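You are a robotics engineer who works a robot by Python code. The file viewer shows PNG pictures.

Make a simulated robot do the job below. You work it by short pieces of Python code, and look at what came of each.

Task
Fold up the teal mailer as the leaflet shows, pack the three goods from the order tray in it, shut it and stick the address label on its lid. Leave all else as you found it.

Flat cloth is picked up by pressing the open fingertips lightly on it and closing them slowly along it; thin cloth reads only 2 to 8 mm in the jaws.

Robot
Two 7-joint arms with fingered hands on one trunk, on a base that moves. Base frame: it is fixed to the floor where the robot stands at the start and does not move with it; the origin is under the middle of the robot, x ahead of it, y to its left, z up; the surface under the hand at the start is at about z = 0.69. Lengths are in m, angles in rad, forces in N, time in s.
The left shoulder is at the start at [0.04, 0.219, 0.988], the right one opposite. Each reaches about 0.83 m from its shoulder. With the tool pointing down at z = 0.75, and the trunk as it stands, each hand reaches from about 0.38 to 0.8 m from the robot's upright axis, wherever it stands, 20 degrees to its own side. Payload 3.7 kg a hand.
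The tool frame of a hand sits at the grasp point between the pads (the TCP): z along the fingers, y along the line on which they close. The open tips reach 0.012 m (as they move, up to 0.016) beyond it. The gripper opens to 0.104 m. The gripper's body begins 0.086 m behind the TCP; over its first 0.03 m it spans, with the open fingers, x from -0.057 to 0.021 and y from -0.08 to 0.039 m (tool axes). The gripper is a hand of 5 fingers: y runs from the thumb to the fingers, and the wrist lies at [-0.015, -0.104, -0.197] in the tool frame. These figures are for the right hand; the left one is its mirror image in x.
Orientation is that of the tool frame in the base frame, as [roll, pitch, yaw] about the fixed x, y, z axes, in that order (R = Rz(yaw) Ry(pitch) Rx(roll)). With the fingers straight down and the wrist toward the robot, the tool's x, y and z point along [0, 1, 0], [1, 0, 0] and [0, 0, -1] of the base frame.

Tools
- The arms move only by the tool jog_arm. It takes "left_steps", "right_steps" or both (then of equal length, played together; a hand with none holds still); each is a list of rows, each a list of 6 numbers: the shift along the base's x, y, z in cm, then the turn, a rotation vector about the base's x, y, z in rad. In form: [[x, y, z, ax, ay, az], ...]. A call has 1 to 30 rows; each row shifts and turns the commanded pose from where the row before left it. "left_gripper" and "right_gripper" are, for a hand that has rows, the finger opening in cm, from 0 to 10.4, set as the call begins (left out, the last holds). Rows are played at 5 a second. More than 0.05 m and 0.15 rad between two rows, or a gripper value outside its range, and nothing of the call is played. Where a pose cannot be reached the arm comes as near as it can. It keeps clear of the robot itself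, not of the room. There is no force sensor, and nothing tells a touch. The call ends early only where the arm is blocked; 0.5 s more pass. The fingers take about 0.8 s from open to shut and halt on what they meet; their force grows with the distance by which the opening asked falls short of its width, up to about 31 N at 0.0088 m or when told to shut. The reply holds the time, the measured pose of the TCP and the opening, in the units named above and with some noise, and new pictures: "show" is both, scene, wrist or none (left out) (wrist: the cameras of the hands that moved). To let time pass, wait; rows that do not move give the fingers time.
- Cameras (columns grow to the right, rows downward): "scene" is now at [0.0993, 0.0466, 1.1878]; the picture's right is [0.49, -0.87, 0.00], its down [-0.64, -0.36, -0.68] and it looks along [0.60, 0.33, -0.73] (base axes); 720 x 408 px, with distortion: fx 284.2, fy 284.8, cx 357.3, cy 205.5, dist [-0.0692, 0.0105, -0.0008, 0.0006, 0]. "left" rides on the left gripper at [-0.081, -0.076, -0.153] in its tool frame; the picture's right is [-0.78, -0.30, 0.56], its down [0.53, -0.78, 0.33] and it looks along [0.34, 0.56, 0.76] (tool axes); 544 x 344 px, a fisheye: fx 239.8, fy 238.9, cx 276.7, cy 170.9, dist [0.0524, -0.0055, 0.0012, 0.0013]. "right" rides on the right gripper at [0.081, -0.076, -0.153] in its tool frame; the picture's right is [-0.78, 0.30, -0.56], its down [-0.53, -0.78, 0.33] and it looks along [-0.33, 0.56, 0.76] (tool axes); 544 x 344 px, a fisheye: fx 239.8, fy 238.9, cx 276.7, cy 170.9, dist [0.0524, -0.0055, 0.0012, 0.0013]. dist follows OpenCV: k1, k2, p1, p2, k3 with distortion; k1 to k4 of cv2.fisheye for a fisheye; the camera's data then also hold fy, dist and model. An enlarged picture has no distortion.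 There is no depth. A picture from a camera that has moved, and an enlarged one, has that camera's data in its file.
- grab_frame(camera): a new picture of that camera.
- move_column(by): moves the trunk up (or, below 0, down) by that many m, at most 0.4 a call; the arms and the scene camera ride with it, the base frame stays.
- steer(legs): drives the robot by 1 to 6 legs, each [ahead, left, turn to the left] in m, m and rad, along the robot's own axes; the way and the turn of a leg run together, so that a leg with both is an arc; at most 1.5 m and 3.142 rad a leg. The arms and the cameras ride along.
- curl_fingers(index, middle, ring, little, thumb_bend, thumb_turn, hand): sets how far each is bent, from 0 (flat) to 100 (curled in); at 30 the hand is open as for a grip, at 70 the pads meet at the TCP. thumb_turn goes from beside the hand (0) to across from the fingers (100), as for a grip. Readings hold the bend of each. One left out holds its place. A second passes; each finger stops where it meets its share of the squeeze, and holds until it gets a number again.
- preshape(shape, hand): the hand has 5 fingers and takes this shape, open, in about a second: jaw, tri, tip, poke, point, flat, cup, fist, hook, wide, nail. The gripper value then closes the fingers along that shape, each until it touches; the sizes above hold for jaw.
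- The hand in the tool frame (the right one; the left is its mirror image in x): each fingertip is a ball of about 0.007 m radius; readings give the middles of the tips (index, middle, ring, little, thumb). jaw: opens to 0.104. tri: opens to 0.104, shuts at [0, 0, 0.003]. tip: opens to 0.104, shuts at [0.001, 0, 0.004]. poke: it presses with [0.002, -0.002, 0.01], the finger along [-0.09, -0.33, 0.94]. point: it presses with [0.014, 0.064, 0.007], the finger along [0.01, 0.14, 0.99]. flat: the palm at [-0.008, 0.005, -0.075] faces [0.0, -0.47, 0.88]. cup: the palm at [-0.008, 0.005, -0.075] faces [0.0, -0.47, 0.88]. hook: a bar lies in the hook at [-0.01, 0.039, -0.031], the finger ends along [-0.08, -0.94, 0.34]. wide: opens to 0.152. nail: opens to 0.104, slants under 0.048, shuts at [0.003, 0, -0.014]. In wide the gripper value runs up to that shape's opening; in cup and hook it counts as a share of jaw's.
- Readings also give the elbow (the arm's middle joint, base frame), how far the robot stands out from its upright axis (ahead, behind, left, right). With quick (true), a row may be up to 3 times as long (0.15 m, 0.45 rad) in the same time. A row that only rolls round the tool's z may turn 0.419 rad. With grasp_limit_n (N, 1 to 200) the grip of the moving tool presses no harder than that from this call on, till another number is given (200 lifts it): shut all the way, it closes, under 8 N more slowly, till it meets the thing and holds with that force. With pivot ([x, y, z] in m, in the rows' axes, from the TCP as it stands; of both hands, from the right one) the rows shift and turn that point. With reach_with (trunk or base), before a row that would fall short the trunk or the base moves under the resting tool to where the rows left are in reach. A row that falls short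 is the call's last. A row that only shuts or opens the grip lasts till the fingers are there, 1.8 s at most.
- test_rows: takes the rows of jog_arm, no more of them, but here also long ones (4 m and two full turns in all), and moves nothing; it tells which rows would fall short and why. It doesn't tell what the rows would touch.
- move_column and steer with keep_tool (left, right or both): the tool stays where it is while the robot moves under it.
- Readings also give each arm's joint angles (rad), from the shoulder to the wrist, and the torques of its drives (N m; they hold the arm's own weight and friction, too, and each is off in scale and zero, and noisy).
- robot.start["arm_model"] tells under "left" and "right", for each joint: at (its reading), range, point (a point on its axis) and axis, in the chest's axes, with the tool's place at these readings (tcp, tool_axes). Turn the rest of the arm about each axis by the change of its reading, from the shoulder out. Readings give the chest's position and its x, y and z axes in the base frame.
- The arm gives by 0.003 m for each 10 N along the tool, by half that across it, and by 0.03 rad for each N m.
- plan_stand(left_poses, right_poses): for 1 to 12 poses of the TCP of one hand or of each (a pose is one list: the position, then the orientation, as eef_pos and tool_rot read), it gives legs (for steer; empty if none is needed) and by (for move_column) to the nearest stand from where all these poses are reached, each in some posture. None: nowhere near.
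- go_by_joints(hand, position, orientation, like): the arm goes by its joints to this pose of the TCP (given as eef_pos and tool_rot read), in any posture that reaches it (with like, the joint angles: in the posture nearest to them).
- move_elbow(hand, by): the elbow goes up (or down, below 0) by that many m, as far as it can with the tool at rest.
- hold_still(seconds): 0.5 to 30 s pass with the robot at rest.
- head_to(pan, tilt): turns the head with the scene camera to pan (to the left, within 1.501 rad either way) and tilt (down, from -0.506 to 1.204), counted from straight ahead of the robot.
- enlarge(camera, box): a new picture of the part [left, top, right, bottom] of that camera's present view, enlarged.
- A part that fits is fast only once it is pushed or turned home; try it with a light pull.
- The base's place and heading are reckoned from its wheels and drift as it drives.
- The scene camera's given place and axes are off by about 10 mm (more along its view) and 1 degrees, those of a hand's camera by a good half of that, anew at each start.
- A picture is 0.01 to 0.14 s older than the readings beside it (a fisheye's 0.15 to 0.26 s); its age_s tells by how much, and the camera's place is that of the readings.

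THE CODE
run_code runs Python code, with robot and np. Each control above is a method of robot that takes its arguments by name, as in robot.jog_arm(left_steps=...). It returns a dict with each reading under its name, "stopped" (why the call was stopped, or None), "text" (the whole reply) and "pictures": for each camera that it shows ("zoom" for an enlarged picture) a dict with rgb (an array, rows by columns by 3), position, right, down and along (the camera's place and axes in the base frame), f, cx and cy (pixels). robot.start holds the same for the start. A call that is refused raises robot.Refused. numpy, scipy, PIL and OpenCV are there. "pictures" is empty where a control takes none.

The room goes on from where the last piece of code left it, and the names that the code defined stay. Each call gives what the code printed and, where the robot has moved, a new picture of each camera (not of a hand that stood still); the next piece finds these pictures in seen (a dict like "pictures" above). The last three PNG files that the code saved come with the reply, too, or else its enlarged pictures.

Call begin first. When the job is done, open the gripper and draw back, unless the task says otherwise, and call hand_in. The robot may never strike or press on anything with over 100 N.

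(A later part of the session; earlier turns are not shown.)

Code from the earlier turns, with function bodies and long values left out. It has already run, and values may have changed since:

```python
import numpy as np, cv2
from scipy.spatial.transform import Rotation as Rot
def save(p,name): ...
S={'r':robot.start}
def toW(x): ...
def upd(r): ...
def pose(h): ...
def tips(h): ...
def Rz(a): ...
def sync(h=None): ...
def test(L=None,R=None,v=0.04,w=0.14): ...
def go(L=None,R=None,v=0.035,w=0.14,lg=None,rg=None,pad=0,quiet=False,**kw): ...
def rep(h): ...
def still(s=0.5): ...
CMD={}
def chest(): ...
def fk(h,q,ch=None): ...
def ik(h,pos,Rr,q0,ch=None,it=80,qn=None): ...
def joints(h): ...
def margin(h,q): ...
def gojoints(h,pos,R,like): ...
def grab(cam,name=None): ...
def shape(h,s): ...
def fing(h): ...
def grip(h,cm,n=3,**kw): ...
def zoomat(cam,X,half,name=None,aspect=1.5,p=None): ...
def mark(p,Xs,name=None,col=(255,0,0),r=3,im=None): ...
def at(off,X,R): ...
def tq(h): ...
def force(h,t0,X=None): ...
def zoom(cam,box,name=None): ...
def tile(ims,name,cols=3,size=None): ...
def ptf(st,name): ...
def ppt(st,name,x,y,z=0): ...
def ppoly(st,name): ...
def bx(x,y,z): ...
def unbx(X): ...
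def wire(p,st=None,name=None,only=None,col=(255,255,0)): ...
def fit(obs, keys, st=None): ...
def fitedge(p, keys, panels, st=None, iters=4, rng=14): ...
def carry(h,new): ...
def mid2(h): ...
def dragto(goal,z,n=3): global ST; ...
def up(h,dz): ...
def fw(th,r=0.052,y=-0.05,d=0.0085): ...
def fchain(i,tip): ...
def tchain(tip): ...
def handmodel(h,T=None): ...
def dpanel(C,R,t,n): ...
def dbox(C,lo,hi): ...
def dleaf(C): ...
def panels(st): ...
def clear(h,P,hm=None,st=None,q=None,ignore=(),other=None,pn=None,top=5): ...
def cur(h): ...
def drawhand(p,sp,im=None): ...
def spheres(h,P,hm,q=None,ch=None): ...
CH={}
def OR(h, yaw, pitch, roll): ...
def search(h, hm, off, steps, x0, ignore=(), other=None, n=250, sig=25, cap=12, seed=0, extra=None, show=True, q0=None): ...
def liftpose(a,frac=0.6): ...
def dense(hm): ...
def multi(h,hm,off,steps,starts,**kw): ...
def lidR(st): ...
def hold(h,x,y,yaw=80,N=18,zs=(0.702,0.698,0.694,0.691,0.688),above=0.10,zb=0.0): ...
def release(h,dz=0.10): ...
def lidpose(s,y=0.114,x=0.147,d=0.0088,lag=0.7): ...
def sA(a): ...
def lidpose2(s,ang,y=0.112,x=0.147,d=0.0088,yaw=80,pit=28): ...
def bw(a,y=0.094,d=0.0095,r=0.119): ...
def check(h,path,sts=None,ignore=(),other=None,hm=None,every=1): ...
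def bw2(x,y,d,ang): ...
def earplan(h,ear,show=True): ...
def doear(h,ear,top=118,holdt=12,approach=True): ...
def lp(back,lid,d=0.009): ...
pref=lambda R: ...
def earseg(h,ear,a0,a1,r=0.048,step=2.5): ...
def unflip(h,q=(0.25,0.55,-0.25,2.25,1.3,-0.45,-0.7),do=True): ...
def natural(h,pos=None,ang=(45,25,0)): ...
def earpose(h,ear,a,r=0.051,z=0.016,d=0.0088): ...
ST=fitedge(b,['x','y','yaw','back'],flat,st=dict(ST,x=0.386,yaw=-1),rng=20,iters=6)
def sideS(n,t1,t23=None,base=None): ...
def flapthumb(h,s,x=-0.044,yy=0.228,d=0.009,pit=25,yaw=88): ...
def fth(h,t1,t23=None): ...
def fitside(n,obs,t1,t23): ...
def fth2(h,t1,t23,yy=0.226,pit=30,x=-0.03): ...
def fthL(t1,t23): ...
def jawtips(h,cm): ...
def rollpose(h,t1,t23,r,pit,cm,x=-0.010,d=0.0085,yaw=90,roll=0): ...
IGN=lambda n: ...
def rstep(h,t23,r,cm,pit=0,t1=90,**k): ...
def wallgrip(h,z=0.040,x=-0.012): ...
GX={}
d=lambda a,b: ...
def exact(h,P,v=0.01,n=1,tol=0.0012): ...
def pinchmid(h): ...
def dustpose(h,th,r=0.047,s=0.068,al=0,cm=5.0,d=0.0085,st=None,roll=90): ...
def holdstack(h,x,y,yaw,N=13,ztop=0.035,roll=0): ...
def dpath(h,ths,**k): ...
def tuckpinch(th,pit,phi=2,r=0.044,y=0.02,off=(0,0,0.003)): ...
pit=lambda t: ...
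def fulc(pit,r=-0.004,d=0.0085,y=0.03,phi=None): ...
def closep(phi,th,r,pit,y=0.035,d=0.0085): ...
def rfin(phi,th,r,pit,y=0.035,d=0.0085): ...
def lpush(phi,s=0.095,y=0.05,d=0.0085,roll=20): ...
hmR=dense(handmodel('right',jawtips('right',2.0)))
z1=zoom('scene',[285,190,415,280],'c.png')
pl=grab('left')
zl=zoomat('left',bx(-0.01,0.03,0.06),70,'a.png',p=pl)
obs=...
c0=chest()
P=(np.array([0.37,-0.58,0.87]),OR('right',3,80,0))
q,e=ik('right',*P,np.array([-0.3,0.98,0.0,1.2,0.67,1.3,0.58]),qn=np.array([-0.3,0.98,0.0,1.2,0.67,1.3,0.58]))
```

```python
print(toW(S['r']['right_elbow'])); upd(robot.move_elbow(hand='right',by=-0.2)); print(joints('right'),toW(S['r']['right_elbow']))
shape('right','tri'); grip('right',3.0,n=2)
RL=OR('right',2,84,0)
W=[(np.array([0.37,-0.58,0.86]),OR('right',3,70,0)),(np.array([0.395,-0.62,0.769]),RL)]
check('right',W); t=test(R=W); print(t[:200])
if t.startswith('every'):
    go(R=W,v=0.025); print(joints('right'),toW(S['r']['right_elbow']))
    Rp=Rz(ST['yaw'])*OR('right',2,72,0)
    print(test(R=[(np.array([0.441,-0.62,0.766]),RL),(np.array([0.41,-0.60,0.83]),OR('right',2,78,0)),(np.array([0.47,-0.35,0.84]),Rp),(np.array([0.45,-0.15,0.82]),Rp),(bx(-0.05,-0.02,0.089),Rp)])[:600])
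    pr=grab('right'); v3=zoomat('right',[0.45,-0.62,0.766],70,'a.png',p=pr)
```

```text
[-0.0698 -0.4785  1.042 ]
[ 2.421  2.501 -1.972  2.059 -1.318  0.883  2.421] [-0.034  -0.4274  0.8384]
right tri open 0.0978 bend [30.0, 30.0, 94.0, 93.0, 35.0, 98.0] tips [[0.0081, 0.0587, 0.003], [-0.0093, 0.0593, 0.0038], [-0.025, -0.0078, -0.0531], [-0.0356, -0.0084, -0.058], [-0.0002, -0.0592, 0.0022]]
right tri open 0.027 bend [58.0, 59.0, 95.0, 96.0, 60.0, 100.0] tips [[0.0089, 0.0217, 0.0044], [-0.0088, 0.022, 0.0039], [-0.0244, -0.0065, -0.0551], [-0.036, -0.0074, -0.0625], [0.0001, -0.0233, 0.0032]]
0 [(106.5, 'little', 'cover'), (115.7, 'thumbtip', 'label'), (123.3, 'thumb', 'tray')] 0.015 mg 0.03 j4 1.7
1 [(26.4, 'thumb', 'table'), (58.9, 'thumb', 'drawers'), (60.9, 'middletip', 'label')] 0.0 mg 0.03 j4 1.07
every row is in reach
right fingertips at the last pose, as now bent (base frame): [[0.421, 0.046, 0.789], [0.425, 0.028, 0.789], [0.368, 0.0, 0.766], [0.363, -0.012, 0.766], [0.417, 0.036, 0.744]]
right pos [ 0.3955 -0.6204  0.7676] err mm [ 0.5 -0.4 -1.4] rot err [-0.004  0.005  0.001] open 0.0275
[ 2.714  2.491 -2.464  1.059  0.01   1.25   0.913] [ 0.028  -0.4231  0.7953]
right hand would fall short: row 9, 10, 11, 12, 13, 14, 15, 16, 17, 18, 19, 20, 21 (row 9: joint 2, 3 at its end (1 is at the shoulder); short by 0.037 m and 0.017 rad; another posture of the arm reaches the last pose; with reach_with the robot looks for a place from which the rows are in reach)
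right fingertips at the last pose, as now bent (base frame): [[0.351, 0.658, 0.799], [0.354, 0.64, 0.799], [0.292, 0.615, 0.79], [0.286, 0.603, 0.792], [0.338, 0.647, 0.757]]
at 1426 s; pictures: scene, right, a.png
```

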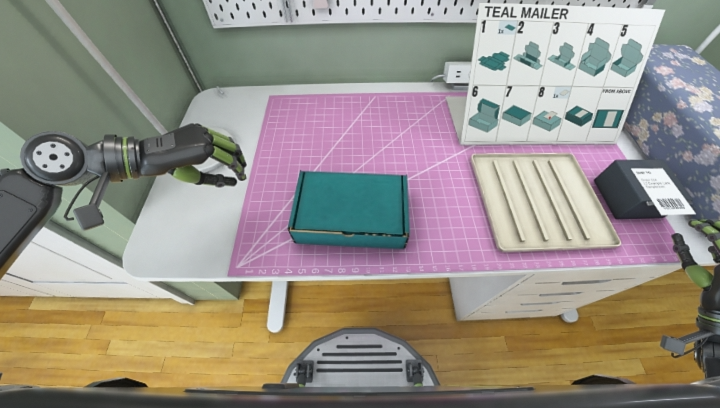

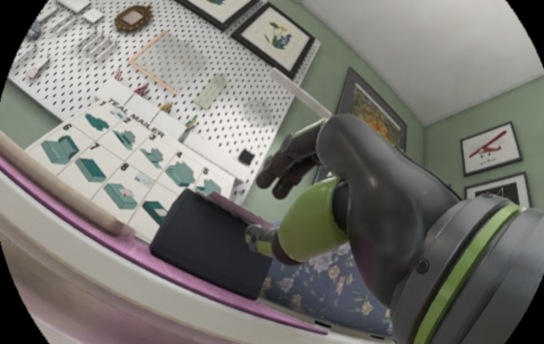

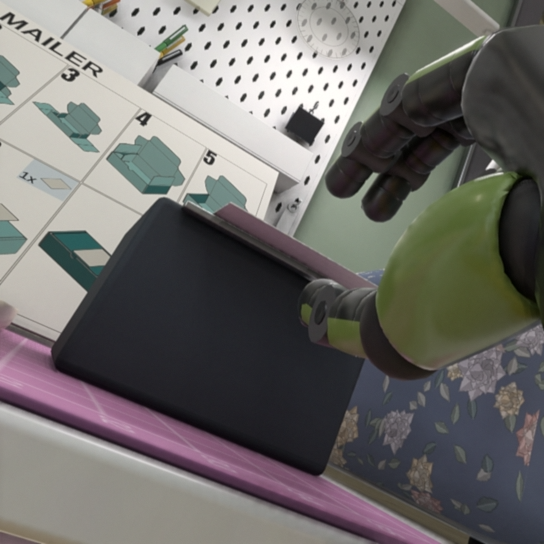

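```python
PF=(np.array([0.42,-0.55,1.0]),OR('right',3,60,0))
W=[(np.array([0.37,-0.61,0.80]),RL),(np.array([0.39,-0.58,0.90]),OR('right',3,70,0)),PF]; t=test(R=W); print(t[:200])
if t.startswith('every'):
    go(R=W,v=0.03); q0=joints('right'); print(q0)
    PG=(np.array([0.50,-0.50,1.0]),OR('right',3,60,0))
    for qs in ([0.3,1.0,-0.5,1.8,0.6,0.2,0.5],[0.0,0.8,0.0,1.8,0.3,0.3,0.3]):
        q1,e=ik('right',*PG,np.array(qs),qn=np.array(qs)); print(q1,e,margin('right',q1).min())
        for s in np.linspace(0,1,7):
            p_,R_,pts,_=fk('right',q0+(q1-q0)*s); print('   ',np.round(p_,2),'elbow',np.round(pts[3],2),'wrist',np.round(pts[5],2))
```

```text
every row is in reach
right fingertips at the last pose, as now bent (base frame): [[0.441, 0.121, 1.015], [0.445, 0.103, 1.015], [0.385, 0.073, 1.02], [0.381, 0.061, 1.022], [0.42, 0.107, 0.977]]
right pos [ 0.4215 -0.5466  0.9986] err mm [ 1.5  3.4 -1.4] rot err [ 0.004  0.005 -0.002] open 0.0275
[ 1.696  2.286 -1.667  2.     0.178  0.342  1.347]
[-1.1219  1.0532  1.3366  2.0797  0.1131  0.0507  1.3456] 0.06608597824146854 0.030000000000000027
    [ 0.42 -0.55  1.  ] elbow [-0.08 -0.47  1.  ] wrist [ 0.2  -0.58  1.01]
    [ 0.49 -0.47  1.05] elbow [-0.01 -0.51  1.08] wrist [ 0.28 -0.54  1.09]
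    [ 0.55 -0.36  1.06] elbow [ 0.07 -0.53  1.1 ] wrist [ 0.36 -0.47  1.1 ]
    [ 0.57 -0.29  1.06] elbow [ 0.13 -0.54  1.06] wrist [ 0.4  -0.43  1.08]
    [ 0.57 -0.29  1.06] elbow [ 0.13 -0.54  1.  ] wrist [ 0.4  -0.43  1.05]
    [ 0.56 -0.38  1.05] elbow [ 0.08 -0.53  0.95] wrist [ 0.35 -0.47  1.02]
    [ 0.5  -0.5   1.05] elbow [-0.01 -0.51  0.96] wrist [ 0.28 -0.53  1.03]
[-1.1219  1.0532  1.3361  2.0796  0.1047  0.0506  1.3538] 0.0656775448214566 0.030000000000000027
    [ 0.42 -0.55  1.  ] elbow [-0.08 -0.47  1.  ] wrist [ 0.2  -0.58  1.01]
    [ 0.49 -0.47  1.05] elbow [-0.01 -0.51  1.08] wrist [ 0.28 -0.54  1.09]
    [ 0.55 -0.36  1.06] elbow [ 0.07 -0.53  1.1 ] wrist [ 0.36 -0.47  1.1 ]
    [ 0.57 -0.29  1.06] elbow [ 0.13 -0.54  1.06] wrist [ 0.4  -0.43  1.08]
    [ 0.57 -0.29  1.06] elbow [ 0.13 -0.54  1.  ] wrist [ 0.4  -0.43  1.05]
    [ 0.56 -0.38  1.05] elbow [ 0.08 -0.53  0.95] wrist [ 0.35 -0.47  1.02]
    [ 0.5  -0.5   1.05] elbow [-0.01 -0.51  0.96] wrist [ 0.28 -0.53  1.03]
at 1428 s; pictures: scene, right
```

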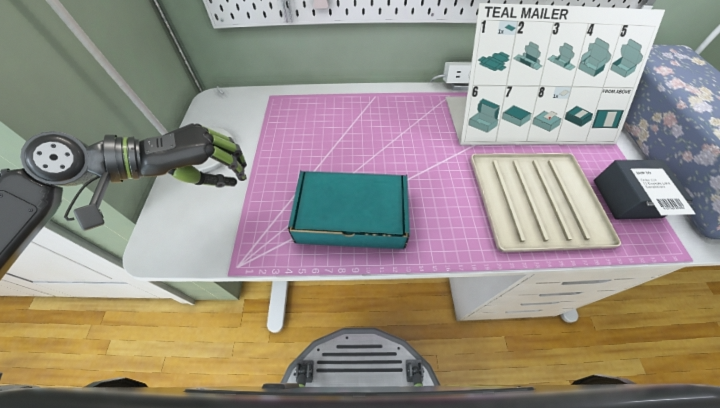

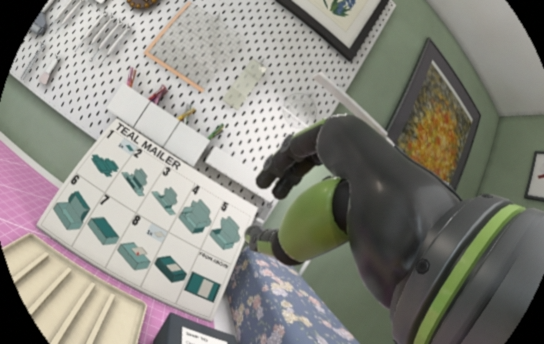

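```python
hmR=dense(handmodel('right'))
PG=(np.array([0.53,-0.33,0.93]),OR('right',3,55,0))
qs=np.array([0.1,0.6,-0.3,2.0,0.3,-0.2,0.3]); q1,e=ik('right',*PG,qs,qn=qs); print(q1,e,margin('right',q1).min())
for s in np.linspace(0,1,8):
    q=q0+(q1-q0)*s; p_,R_,pts,_=fk('right',q); print('   ',np.round(p_,2),'elbow',np.round(pts[3],2),clear('right',(p_,Rot.from_matrix(R_)),hmR,q=q,top=1))
```

```text
[-0.2226  0.6972  0.4034  2.4475  0.4353 -0.6859  0.4229] 1.2868811494087936e-06 0.06577566878293961
    [ 0.42 -0.55  1.  ] elbow [-0.08 -0.47  1.  ] [(141.0, 'little', 'cover')]
    [ 0.49 -0.48  1.03] elbow [-0.01 -0.51  1.05] [(199.1, 'palm', 'cover')]
    [ 0.55 -0.38  1.04] elbow [ 0.06 -0.53  1.06] [(243.5, 'wrist', 'cover')]
    [ 0.57 -0.29  1.03] elbow [ 0.13 -0.54  1.03] [(240.3, 'thumbtip', 'leaflet')]
    [ 0.58 -0.23  1.02] elbow [ 0.17 -0.53  0.98] [(233.8, 'thumbtip', 'leaflet')]
    [ 0.57 -0.21  1.01] elbow [ 0.18 -0.51  0.91] [(227.3, 'arm', 'table')]
    [ 0.56 -0.25  0.99] elbow [ 0.14 -0.48  0.84] [(197.7, 'arm', 'table')]
    [ 0.53 -0.33  0.93] elbow [ 0.08 -0.43  0.79] [(186.2, 'thumb', 'tray')]
at 1428 s; pictures: none, as the robot has not moved
```

```python
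PG=(np.array([0.57,-0.33,0.91]),OR('right',3,55,0)); q1,e=ik('right',*PG,qs,qn=qs); print(q1,e)
gojoints('right',*PG,q1)
W=[(np.array([0.50,-0.48,0.87]),OR('right',3,70,0)),(np.array([0.40,-0.60,0.82]),OR('right',2,82,0)),(np.array([0.395,-0.62,0.769]),RL)]
check('right',W); t=test(R=W); print(t[:300])
if t.startswith('every'):
    go(R=W,v=0.025); print(joints('right'),toW(S['r']['right_elbow']))
    CARRY=[(np.array([0.41,-0.60,0.82]),OR('right',2,80,0)),(np.array([0.50,-0.42,0.83]),Rp),(np.array([0.50,-0.20,0.82]),Rp),(bx(-0.05,-0.02,0.11),Rp),(bx(-0.05,-0.02,0.089),Rp)]
    print(test(R=[(np.array([0.441,-0.62,0.766]),RL)]+CARRY+[(bx(-0.09,-0.02,0.089),Rp)])[:600])
```

```text
[-0.1049  0.6949  0.2516  2.3078  0.3496 -0.6237  0.4343] 5.748084047910625e-07
right pos [ 0.569  -0.3293  0.9096] err mm [-1.   0.7 -0.4] rot err [ 0.004 -0.     0.002] open 0.0275
[-0.311  1.292  0.106  2.311 -0.363 -0.623  1.58 ]
0 [(97.2, 'thumb', 'label'), (117.7, 'thumb', 'tray'), (119.1, 'wrist', 'table')] 0.0 mg 0.56 j4 1.95
1 [(64.8, 'thumbtip', 'label'), (76.8, 'little', 'cover'), (77.5, 'thumb', 'table')] 0.0 mg 0.68 j4 1.39
2 [(26.4, 'thumb', 'table'), (58.9, 'thumb', 'drawers'), (60.9, 'middletip', 'label')] 0.0 mg 0.75 j4 1.08
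every row is in reach
right fingertips at the last pose, as now bent (base frame): [[0.42, 0.047, 0.79], [0.423, 0.029, 0.79], [0.366, 0.001, 0.768], [0.362, -0.011, 0.768], [0.416, 0.037, 0.746]]
right pos [ 0.3964 -0.6202  0.771 ] err mm [ 1.4 -0.2  2. ] rot err [ 0.    -0.003  0.001] open 0.0275
[-0.244  0.508  0.956  1.066 -0.422  1.29   1.148] [ 0.0646 -0.3881  0.7614]
every row is in reach
right fingertips at the last pose, as now bent (base frame): [[0.31, 0.655, 0.802], [0.312, 0.637, 0.802], [0.25, 0.612, 0.792], [0.245, 0.6, 0.794], [0.296, 0.644, 0.759]]
at 1437 s; pictures: scene, right
```

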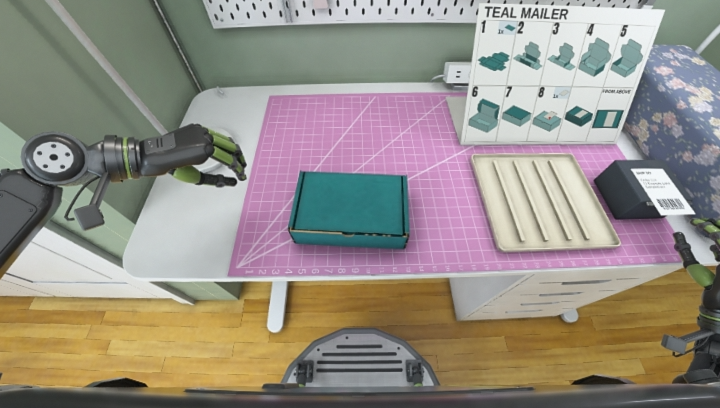

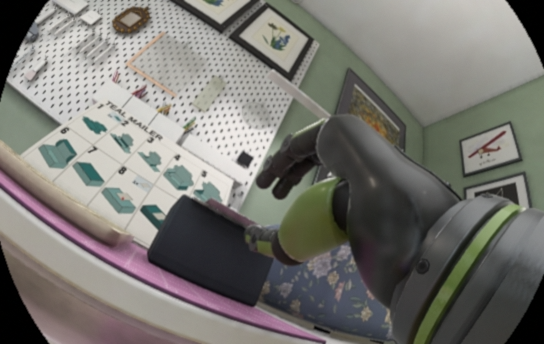

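```python
RL=OR('right',0.5,86,0); pm=np.array([0,-0.0005,0.0038])
exact('right',at(pm,[0.420,-0.6205,0.7665],RL),v=0.01); print(tips('right')[[0,1,4]])
pr=grab('right'); v3=zoomat('right',[0.44,-0.61,0.766],55,'a.png',p=pr); ps2=zoom('scene',[610,155,720,250],'b.png')
mark(v3,[GX['lFL'],GX['lFR'],GX['lbarLfront']],'a.png',col=(0,255,0)); mark(ps2,[GX['lFL'],GX['lFR'],GX['lBL']]+list(tips('right')[[0,1,4]]),'b.png',col=(255,0,0))
```

```text
right at [ 0.4151 -0.6205  0.7651] err [-1.1 -0.  -2.2]
[[ 0.4209 -0.6116  0.7865]
 [ 0.4206 -0.6293  0.7868]
 [ 0.4167 -0.6204  0.7416]]
at 1439 s; pictures: scene, right, a.png, b.png
```

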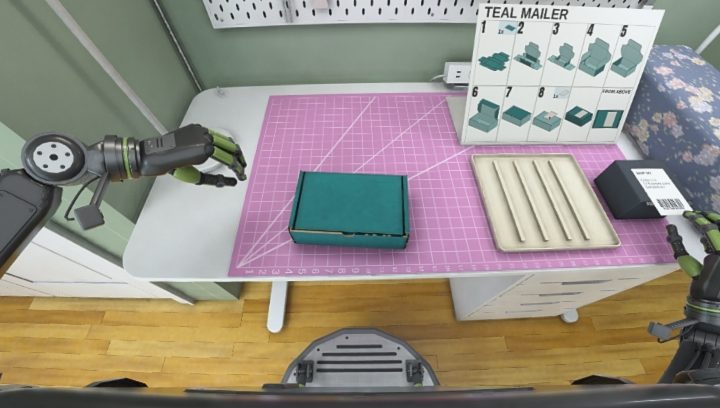

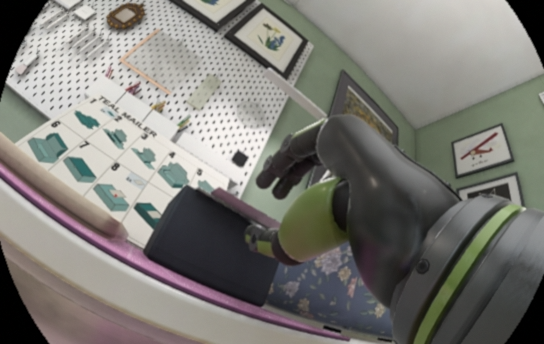

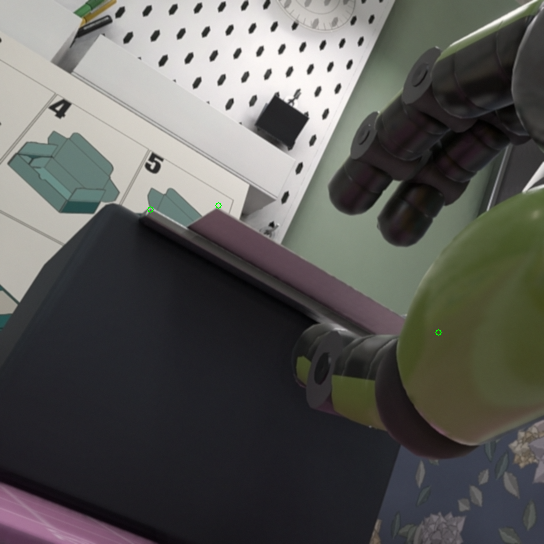

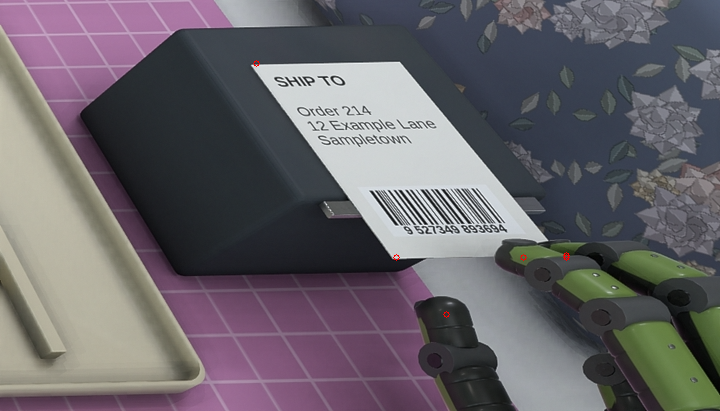

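```python
import inspect
still(0.5)
print(pose('right')); print(tips('right')); print(ST)
print(CARRY)
p=grab('right'); q=grab('scene')
```

```text
(array([ 0.4152, -0.6206,  0.7652]), Rotation.from_matrix(array([[-0.0062,  0.0692,  0.9976],
                            [ 1.    , -0.0006,  0.0063],
                            [ 0.001 ,  0.9976, -0.0691]])))
[[ 0.421  -0.6117  0.7866]
 [ 0.4207 -0.6294  0.7869]
 [ 0.3599 -0.6453  0.7625]
 [ 0.3526 -0.657   0.7621]
 [ 0.4168 -0.6204  0.7417]]
{'x': 0.4791936572947322, 'y': 0.012010422108898362, 'yaw': -3.6703440585460743, 'front': 87.5, 'back': 90.0106289397759, 'lid': 91.5, 'tuck': 88, 'dustL': 87, 'beL': 90, 'feL': 90, 'beR': 90, 'feR': 90, 'sideR': 90, 'stripR': 90, 'inR': 90, 'sideL': 90, 'stripL': 90, 'inL': 90, 'dustR': 91}
[(array([ 0.41, -0.6 ,  0.82]), Rotation.from_matrix(array([[-0.0349,  0.1735,  0.9842],
                            [ 0.9994,  0.0061,  0.0344],
                            [ 0.    ,  0.9848, -0.1736]]))), (array([ 0.5 , -0.42,  0.83]), Rotation.from_matrix(array([[ 0.0291,  0.3089,  0.9507],
                            [ 0.9996, -0.009 , -0.0277],
                            [ 0.    ,  0.9511, -0.309 ]]))), (array([ 0.5 , -0.2 ,  0.82]), Rotation.from_matrix(array([[ 0.0291,  0.3089,  0.9507],
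                            [ 0.9996, -0.009 , -0.0277],
                            [ 0.    ,  0.9511, -0.309 ]]))), (array([ 0.428 , -0.0047,  0.8027]), Rotation.from_matrix(array([[ 0.0291,  0.3089,  0.9507],
                            [ 0.9996, -0.009 , -0.0277],
                            [ 0.    ,  0.9511, -0.309 ]]))), (array([ 0.428 , -0.0047,  0.7817]), Rotation.from_matrix(array([[ 0.0291,  0.3089,  0.9507],
                            [ 0.9996, -0.009 , -0.0277],
                            [ 0.    ,  0.9511, -0.309 ]])))]
at 1440 s; pictures: scene
```

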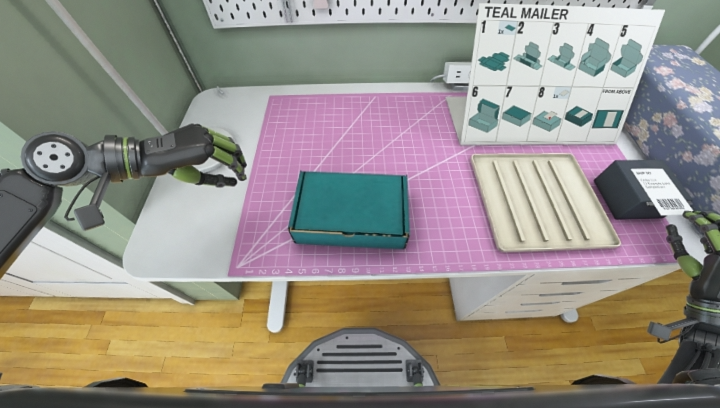

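```python
a=zoom('scene',[520,80,640,140],'leaf_last.png')
b=zoom('scene',[590,150,720,260],'disp.png')
save(grab('right'),'rw.png')
```

```text
at 1440 s; pictures: leaf_last.png, disp.png, rw.png
```

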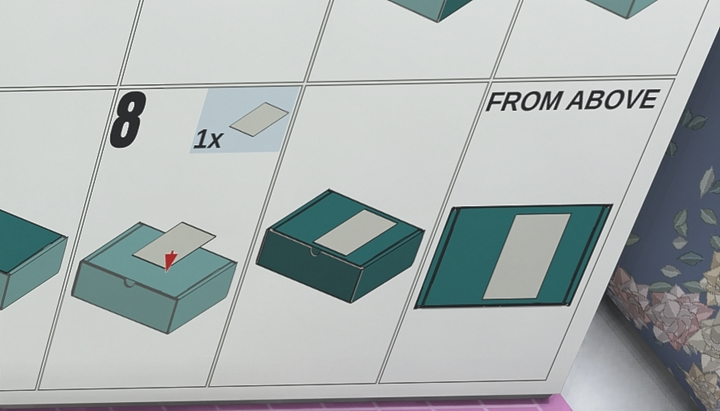

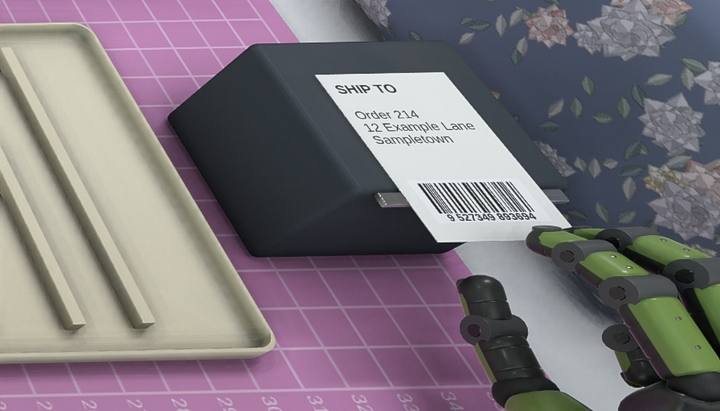

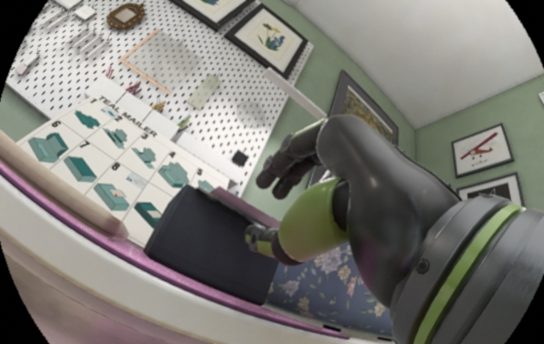

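```python
sync()
P=at(pm,[0.4425,-0.6205,0.7665],RL)
print(P)
exact('right',P)
print(pose('right')[0]); print(tips('right'))
zoom('scene',[620,160,720,250],'disp.png')
zoom('right',[200,130,350,270],'rz.png')
```

```text
(array([ 0.4387, -0.6205,  0.7673]), Rotation.from_matrix(array([[-0.0087,  0.0698,  0.9975],
                            [ 1.    ,  0.0006,  0.0087],
                            [ 0.    ,  0.9976, -0.0698]])))
right at [ 0.4393 -0.62    0.7657] err [ 0.5  0.5 -1.6]
[ 0.4393 -0.62    0.7657]
[[ 0.4451 -0.6111  0.7871]
 [ 0.4447 -0.6288  0.7874]
 [ 0.384  -0.6448  0.763 ]
 [ 0.3767 -0.6565  0.7626]
 [ 0.4408 -0.6199  0.7422]]
at 1441 s; pictures: scene, right, disp.png, rz.png
```

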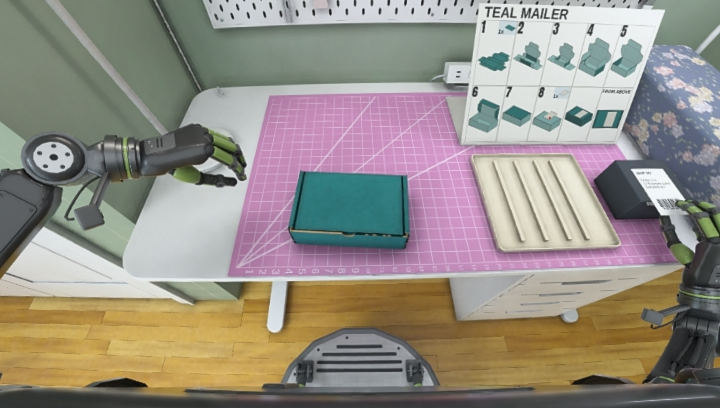

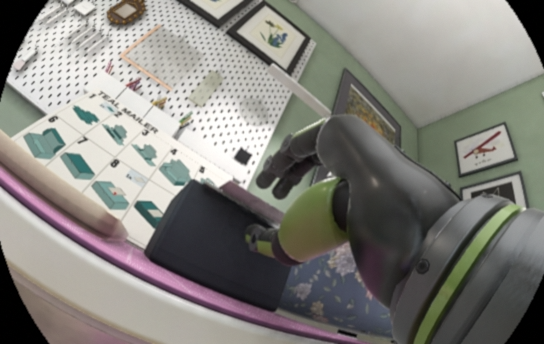

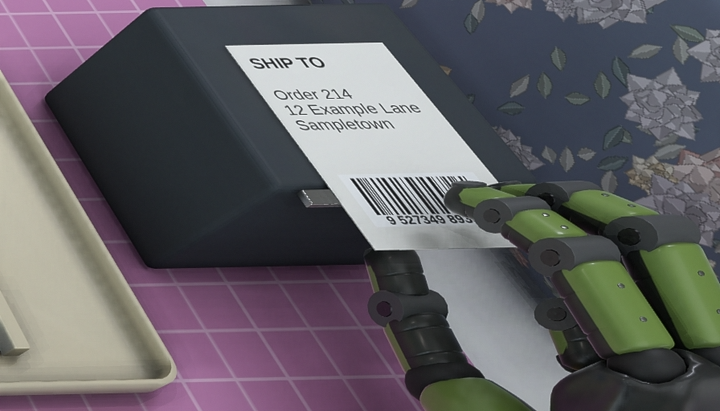

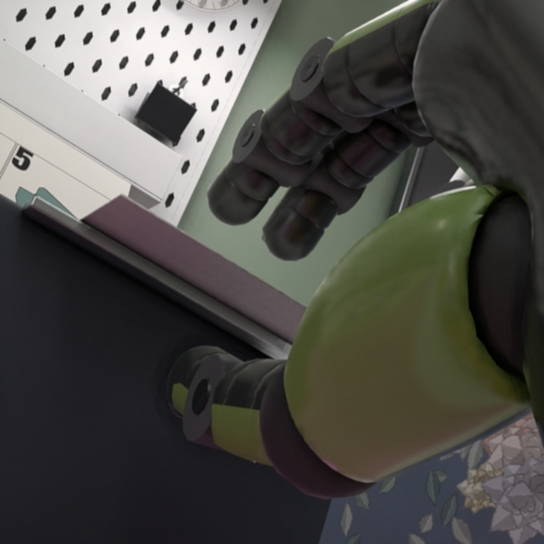

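```python
exact('right',P,n=2,tol=0.0007)
grip('right',1.0,grasp_limit_n=10)
print(pose('right')[0]); print(tips('right'))
zoom('scene',[620,160,720,250],'disp.png')
zoom('right',[200,130,350,270],'rz.png')
```

```text
right at [ 0.4382 -0.6222  0.7668] err [-0.6 -1.7 -0.5]
right tri open 0.0087 bend [65.0, 66.0, 95.0, 96.0, 67.0, 100.0] tips [[0.0087, 0.0124, 0.0038], [-0.0094, 0.0133, 0.0034], [-0.0244, -0.0065, -0.0551], [-0.0363, -0.0081, -0.0609], [-0.0005, -0.0127, 0.0032]]
[ 0.4383 -0.622   0.767 ]
[[ 0.4429 -0.6133  0.7791]
 [ 0.4427 -0.6314  0.78  ]
 [ 0.383  -0.6467  0.7644]
 [ 0.3772 -0.6586  0.7632]
 [ 0.4406 -0.6225  0.7541]]
at 1444 s; pictures: scene, right, disp.png, rz.png
```

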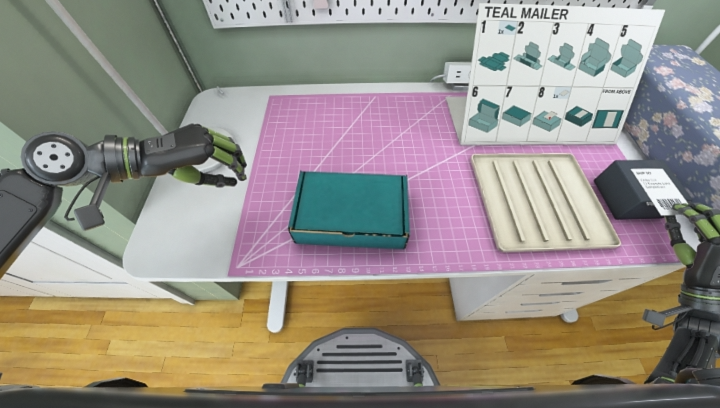

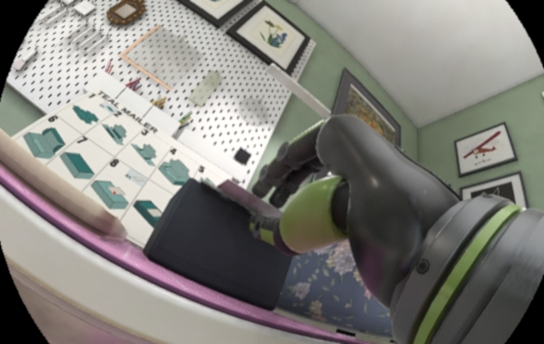

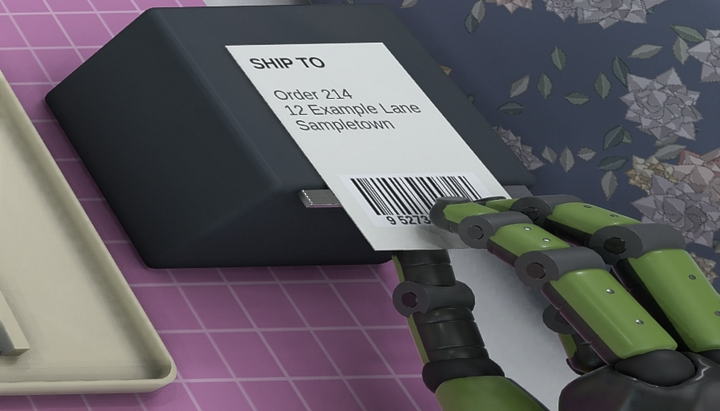

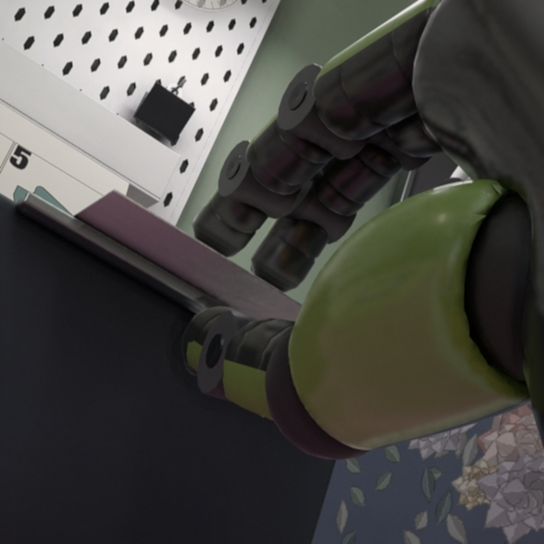

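```python
go(R=[(CMD['right'][0]+np.array([0.002,0.001,0]),RL)],v=0.005)
print(pose('right')[0]); print(tips('right'))
grip('right',0.0,n=5,grasp_limit_n=10)
print(pose('right')[0]); print(tips('right'))
zoom('scene',[620,160,720,250],'disp.png')
zoom('right',[200,130,350,270],'rz.png')
```

```text
right pos [ 0.4402 -0.6207  0.7663] err mm [0.1 0.4 0.3] rot err [ 0.001  0.    -0.003] open 0.0087
[ 0.4402 -0.6207  0.7663]
[[ 0.4449 -0.612   0.7784]
 [ 0.4446 -0.6301  0.7793]
 [ 0.3843 -0.6452  0.7627]
 [ 0.3792 -0.6574  0.7625]
 [ 0.4426 -0.6212  0.7534]]
right tri open 0.0 bend [68.0, 70.0, 100.0, 100.0, 70.0, 100.0] tips [[0.0092, 0.0071, 0.0043], [-0.0085, 0.0075, 0.0041], [-0.025, -0.0072, -0.0631], [-0.036, -0.0068, -0.0673], [0.0, -0.004, 0.0025]]
[ 0.4404 -0.6206  0.7668]
[[ 0.4451 -0.6113  0.7736]
 [ 0.445  -0.629   0.774 ]
 [ 0.3771 -0.6459  0.764 ]
 [ 0.373  -0.6569  0.7646]
 [ 0.4426 -0.6205  0.7626]]
at 1446 s; pictures: scene, right, disp.png, rz.png
```

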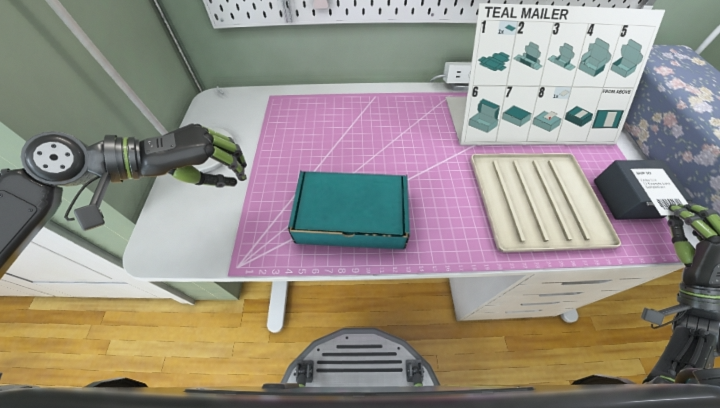

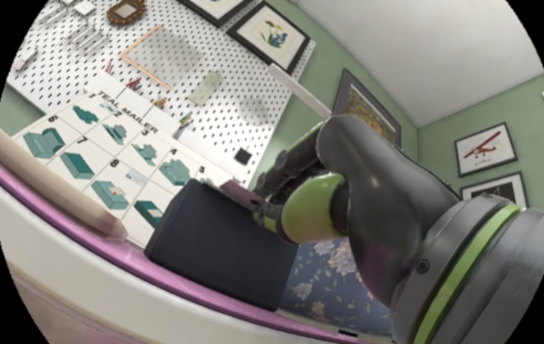

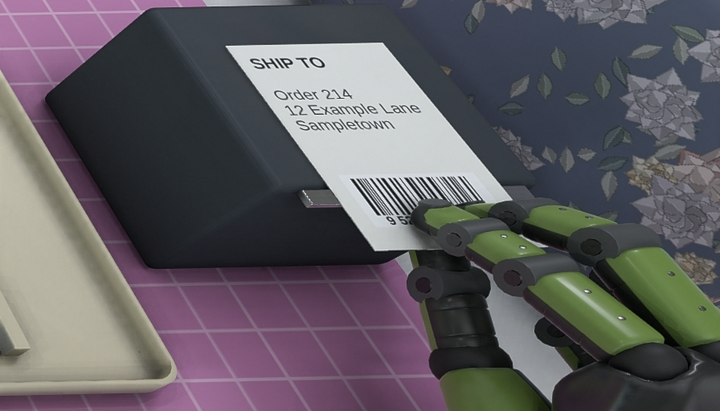

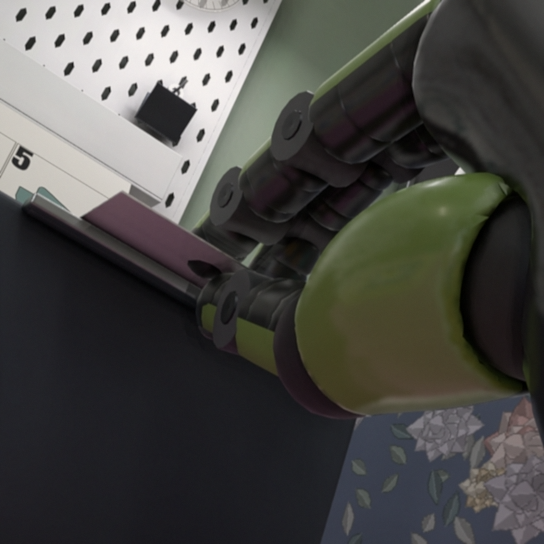

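```python
t0=tq('right')
z0=zoom('scene',[590,150,720,250],'disp0.png')
go(R=[(CMD['right'][0]+np.array([-0.008,0.0,0.0015]),RL)],v=0.002)
print(pose('right')[0]); print(tips('right')); print(force('right',t0))
z1=zoom('scene',[590,150,720,250],'disp.png')
zoom('right',[130,130,350,320],'rz.png')
```

```text
right pos [ 0.4364 -0.621   0.7679] err mm [4.2 0.2 0.4] rot err [-0.     0.002 -0.003] open 0.0
[ 0.4364 -0.621   0.7679]
[[ 0.4411 -0.6117  0.7747]
 [ 0.441  -0.6294  0.7751]
 [ 0.3702 -0.6477  0.7693]
 [ 0.3653 -0.6583  0.767 ]
 [ 0.4386 -0.6209  0.7637]]
[ 7.3163  1.5896 -0.7794]
at 1447 s; pictures: scene, right, disp0.png, disp.png, rz.png
```

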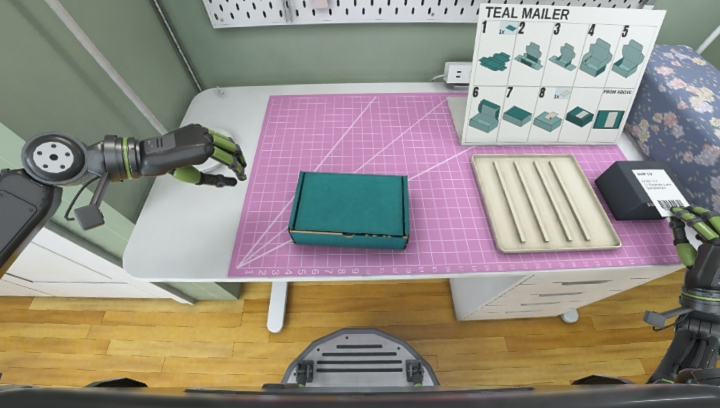

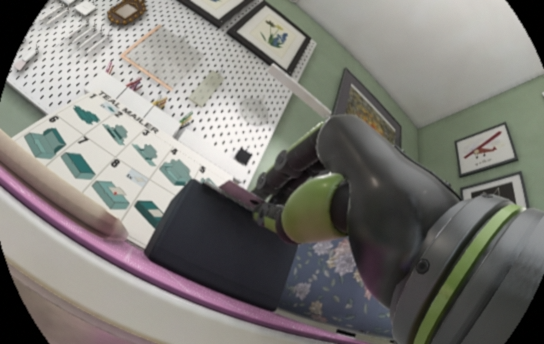

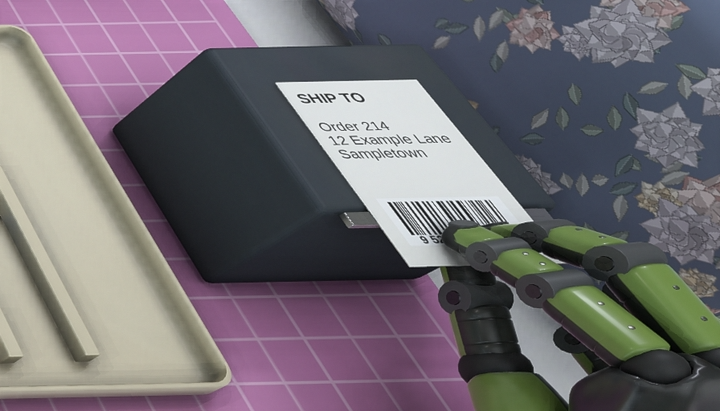

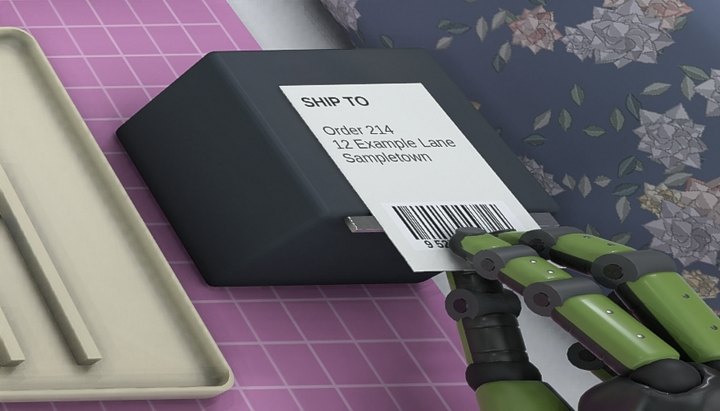

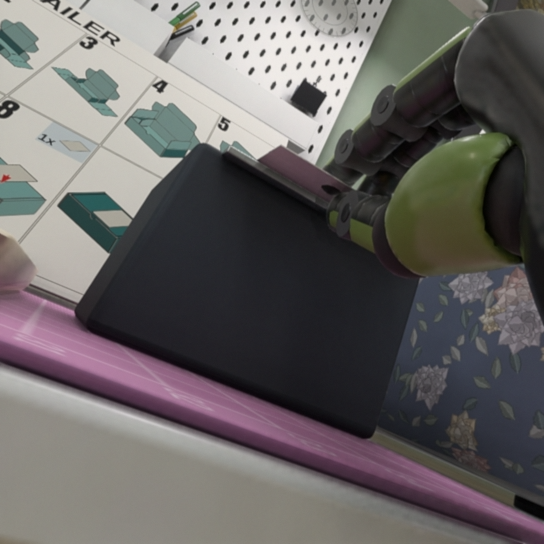

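```python
import cv2
def shift(a,b,box):
    x0,y0,x1,y1=box
    A=cv2.cvtColor(a['rgb'],cv2.COLOR_RGB2GRAY).astype(np.float32)[y0:y1,x0:x1]
    B=cv2.cvtColor(b['rgb'],cv2.COLOR_RGB2GRAY).astype(np.float32)[y0:y1,x0:x1]
    w=cv2.createHanningWindow((x1-x0,y1-y0),cv2.CV_32F)
    return np.round(cv2.phaseCorrelate(A,B,w)[0],1)
BX={'tray':(150,330,260,408),'disp':(90,90,170,170),'labelfar':(260,60,440,170),'bar':(320,190,400,250),'flower':(490,0,680,100),'hand':(480,230,640,330)}
print({k:shift(z0,z1,b) for k,b in BX.items()})
print(z0['position'],z1['position'],z0['along'],z1['along'])
go(R=[(CMD['right'][0]+np.array([0.007,0.0,0.0]),RL)],v=0.002)
print(force('right',t0))
go(R=[(CMD['right'][0]+np.array([0.0,0.0,0.006]),RL)],v=0.002)
print(pose('right')[0]); print(tips('right')); print(force('right',t0))
z2=zoom('scene',[590,150,720,250],'disp.png')
print({k:shift(z0,z2,b) for k,b in BX.items()})
zoom('right',[130,130,350,320],'rz.png')
```

```text
{'tray': array([3.1, 3.7]), 'disp': array([2.8, 2.9]), 'labelfar': array([4.1, 3.8]), 'bar': array([4.5, 4.5]), 'flower': array([2.9, 1. ]), 'hand': array([7.8, 7.8])}
[ 0.1798 -0.0015  1.2065] [ 0.1812 -0.0013  1.2064] [ 0.5366  0.0024 -0.8438] [ 0.5357  0.0024 -0.8444]
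right pos [ 0.436  -0.6201  0.7692] err mm [-3.1  1.1  1.7] rot err [ 0.001  0.    -0.002] open 0.0
[ 0.7577  0.7933 -1.3924]
right pos [ 0.4375 -0.6212  0.7731] err mm [-1.6  0.  -0.4] rot err [ 0.001  0.    -0.002] open 0.0
[ 0.4375 -0.6212  0.7731]
[[ 0.4438 -0.6126  0.7786]
 [ 0.4422 -0.6296  0.7803]
 [ 0.3714 -0.6479  0.7743]
 [ 0.3666 -0.6586  0.7721]
 [ 0.4397 -0.6211  0.7689]]
[-0.0747  0.5765 -1.6327]
{'tray': array([1.3, 2.9]), 'disp': array([1.4, 2.3]), 'labelfar': array([7.2, 0.4]), 'bar': array([2.3, 3.7]), 'flower': array([ 0., -0.]), 'hand': array([21.4, -3.3])}
at 1450 s; pictures: scene, right, disp.png, rz.png
```

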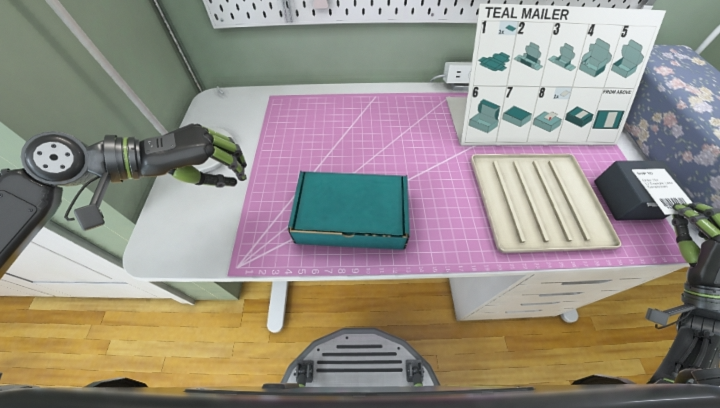

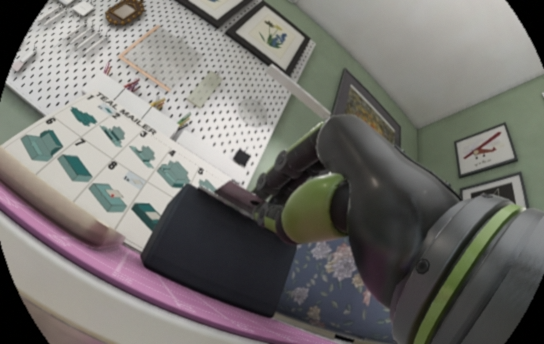

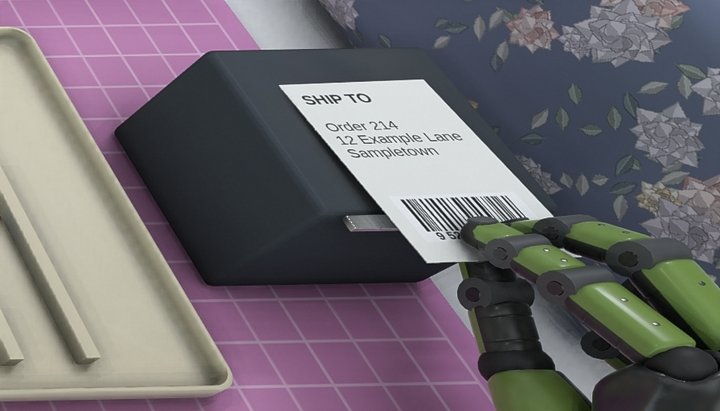

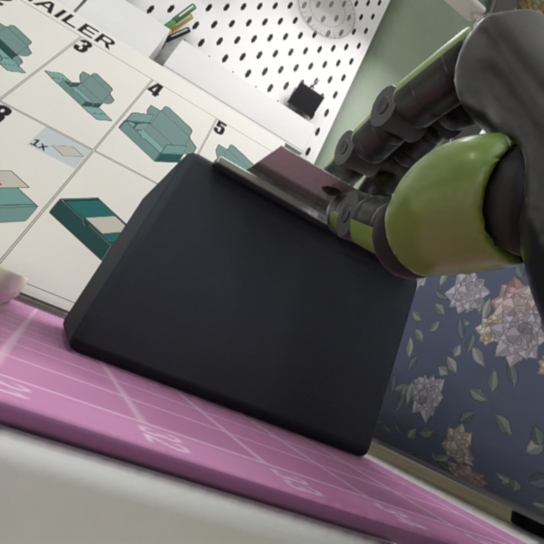

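```python
go(R=[(CMD['right'][0]+np.array([-0.002,0.0,0.025]),RL)],v=0.004)
print(pose('right')[0]); print(tips('right')); fing('right'); print(force('right',t0))
z3=zoom('scene',[590,130,720,250],'disp.png')
zoom('right',[130,130,350,320],'rz.png')
```

```text
right pos [ 0.4354 -0.6209  0.8002] err mm [-1.7  0.3  1.7] rot err [-0.     0.002 -0.004] open 0.0
[ 0.4354 -0.6209  0.8002]
[[ 0.4417 -0.6124  0.8057]
 [ 0.4401 -0.6294  0.8074]
 [ 0.3693 -0.6475  0.8016]
 [ 0.3644 -0.6582  0.7993]
 [ 0.4377 -0.6209  0.796 ]]
right tri open 0.0 bend [69.0, 70.0, 100.0, 100.0, 70.0, 100.0] tips [[0.0085, 0.0059, 0.0059], [-0.0085, 0.0075, 0.0041], [-0.0263, -0.0034, -0.0662], [-0.0369, -0.006, -0.071], [0.0, -0.004, 0.0025]]
[ 0.518   0.0816 -1.4021]
at 1451 s; pictures: scene, right, disp.png, rz.png
```

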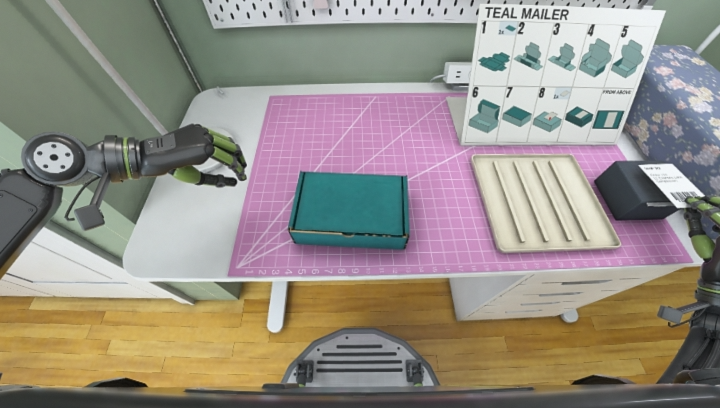

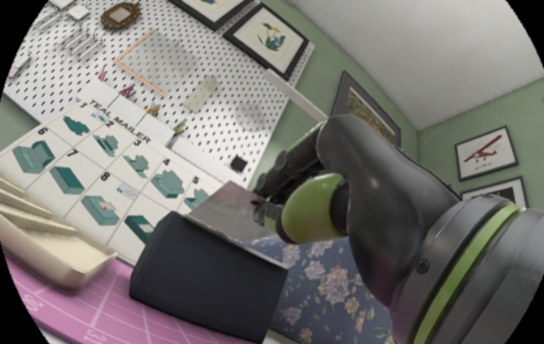

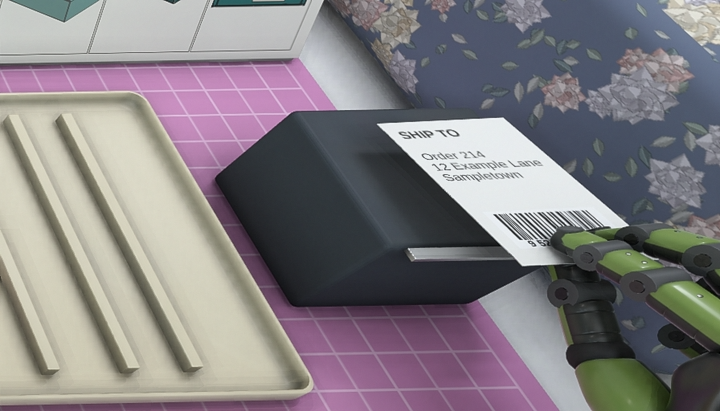

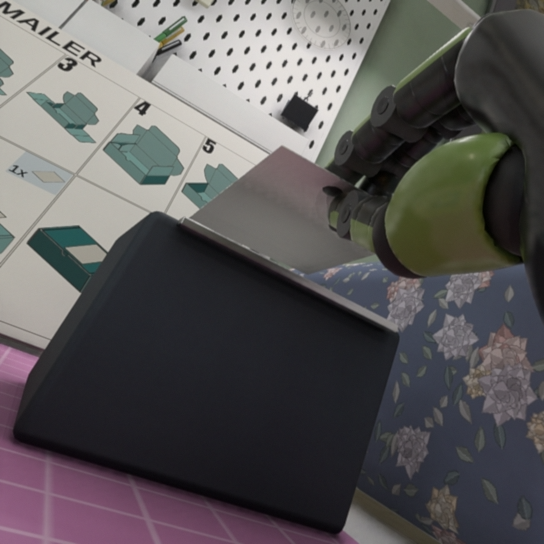

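```python
go(R=[(CMD['right'][0]+np.array([0.0,0.012,0.025]),RL)],v=0.006)
still(0.5)
print(pose('right')[0]); print(tips('right')); fing('right')
za=zoom('scene',[620,130,720,230],'la.png')
zb=zoom('right',[160,150,330,290],'lb.png')
PH=pose('right')
```

```text
right pos [ 0.4355 -0.6081  0.826 ] err mm [-1.6  1.1  2.5] rot err [ 0.001 -0.001 -0.002] open 0.0
[ 0.4351 -0.6081  0.8265]
[[ 0.4397 -0.5988  0.8318]
 [ 0.4397 -0.6166  0.8337]
 [ 0.369  -0.6349  0.8277]
 [ 0.3641 -0.6455  0.8254]
 [ 0.4373 -0.6081  0.8223]]
right tri open 0.0 bend [70.0, 70.0, 100.0, 100.0, 70.0, 100.0] tips [[0.0093, 0.0056, 0.0043], [-0.0085, 0.0075, 0.0041], [-0.0263, -0.0034, -0.0662], [-0.0369, -0.006, -0.071], [0.0, -0.004, 0.0025]]
at 1453 s; pictures: scene, right, la.png, lb.png
```

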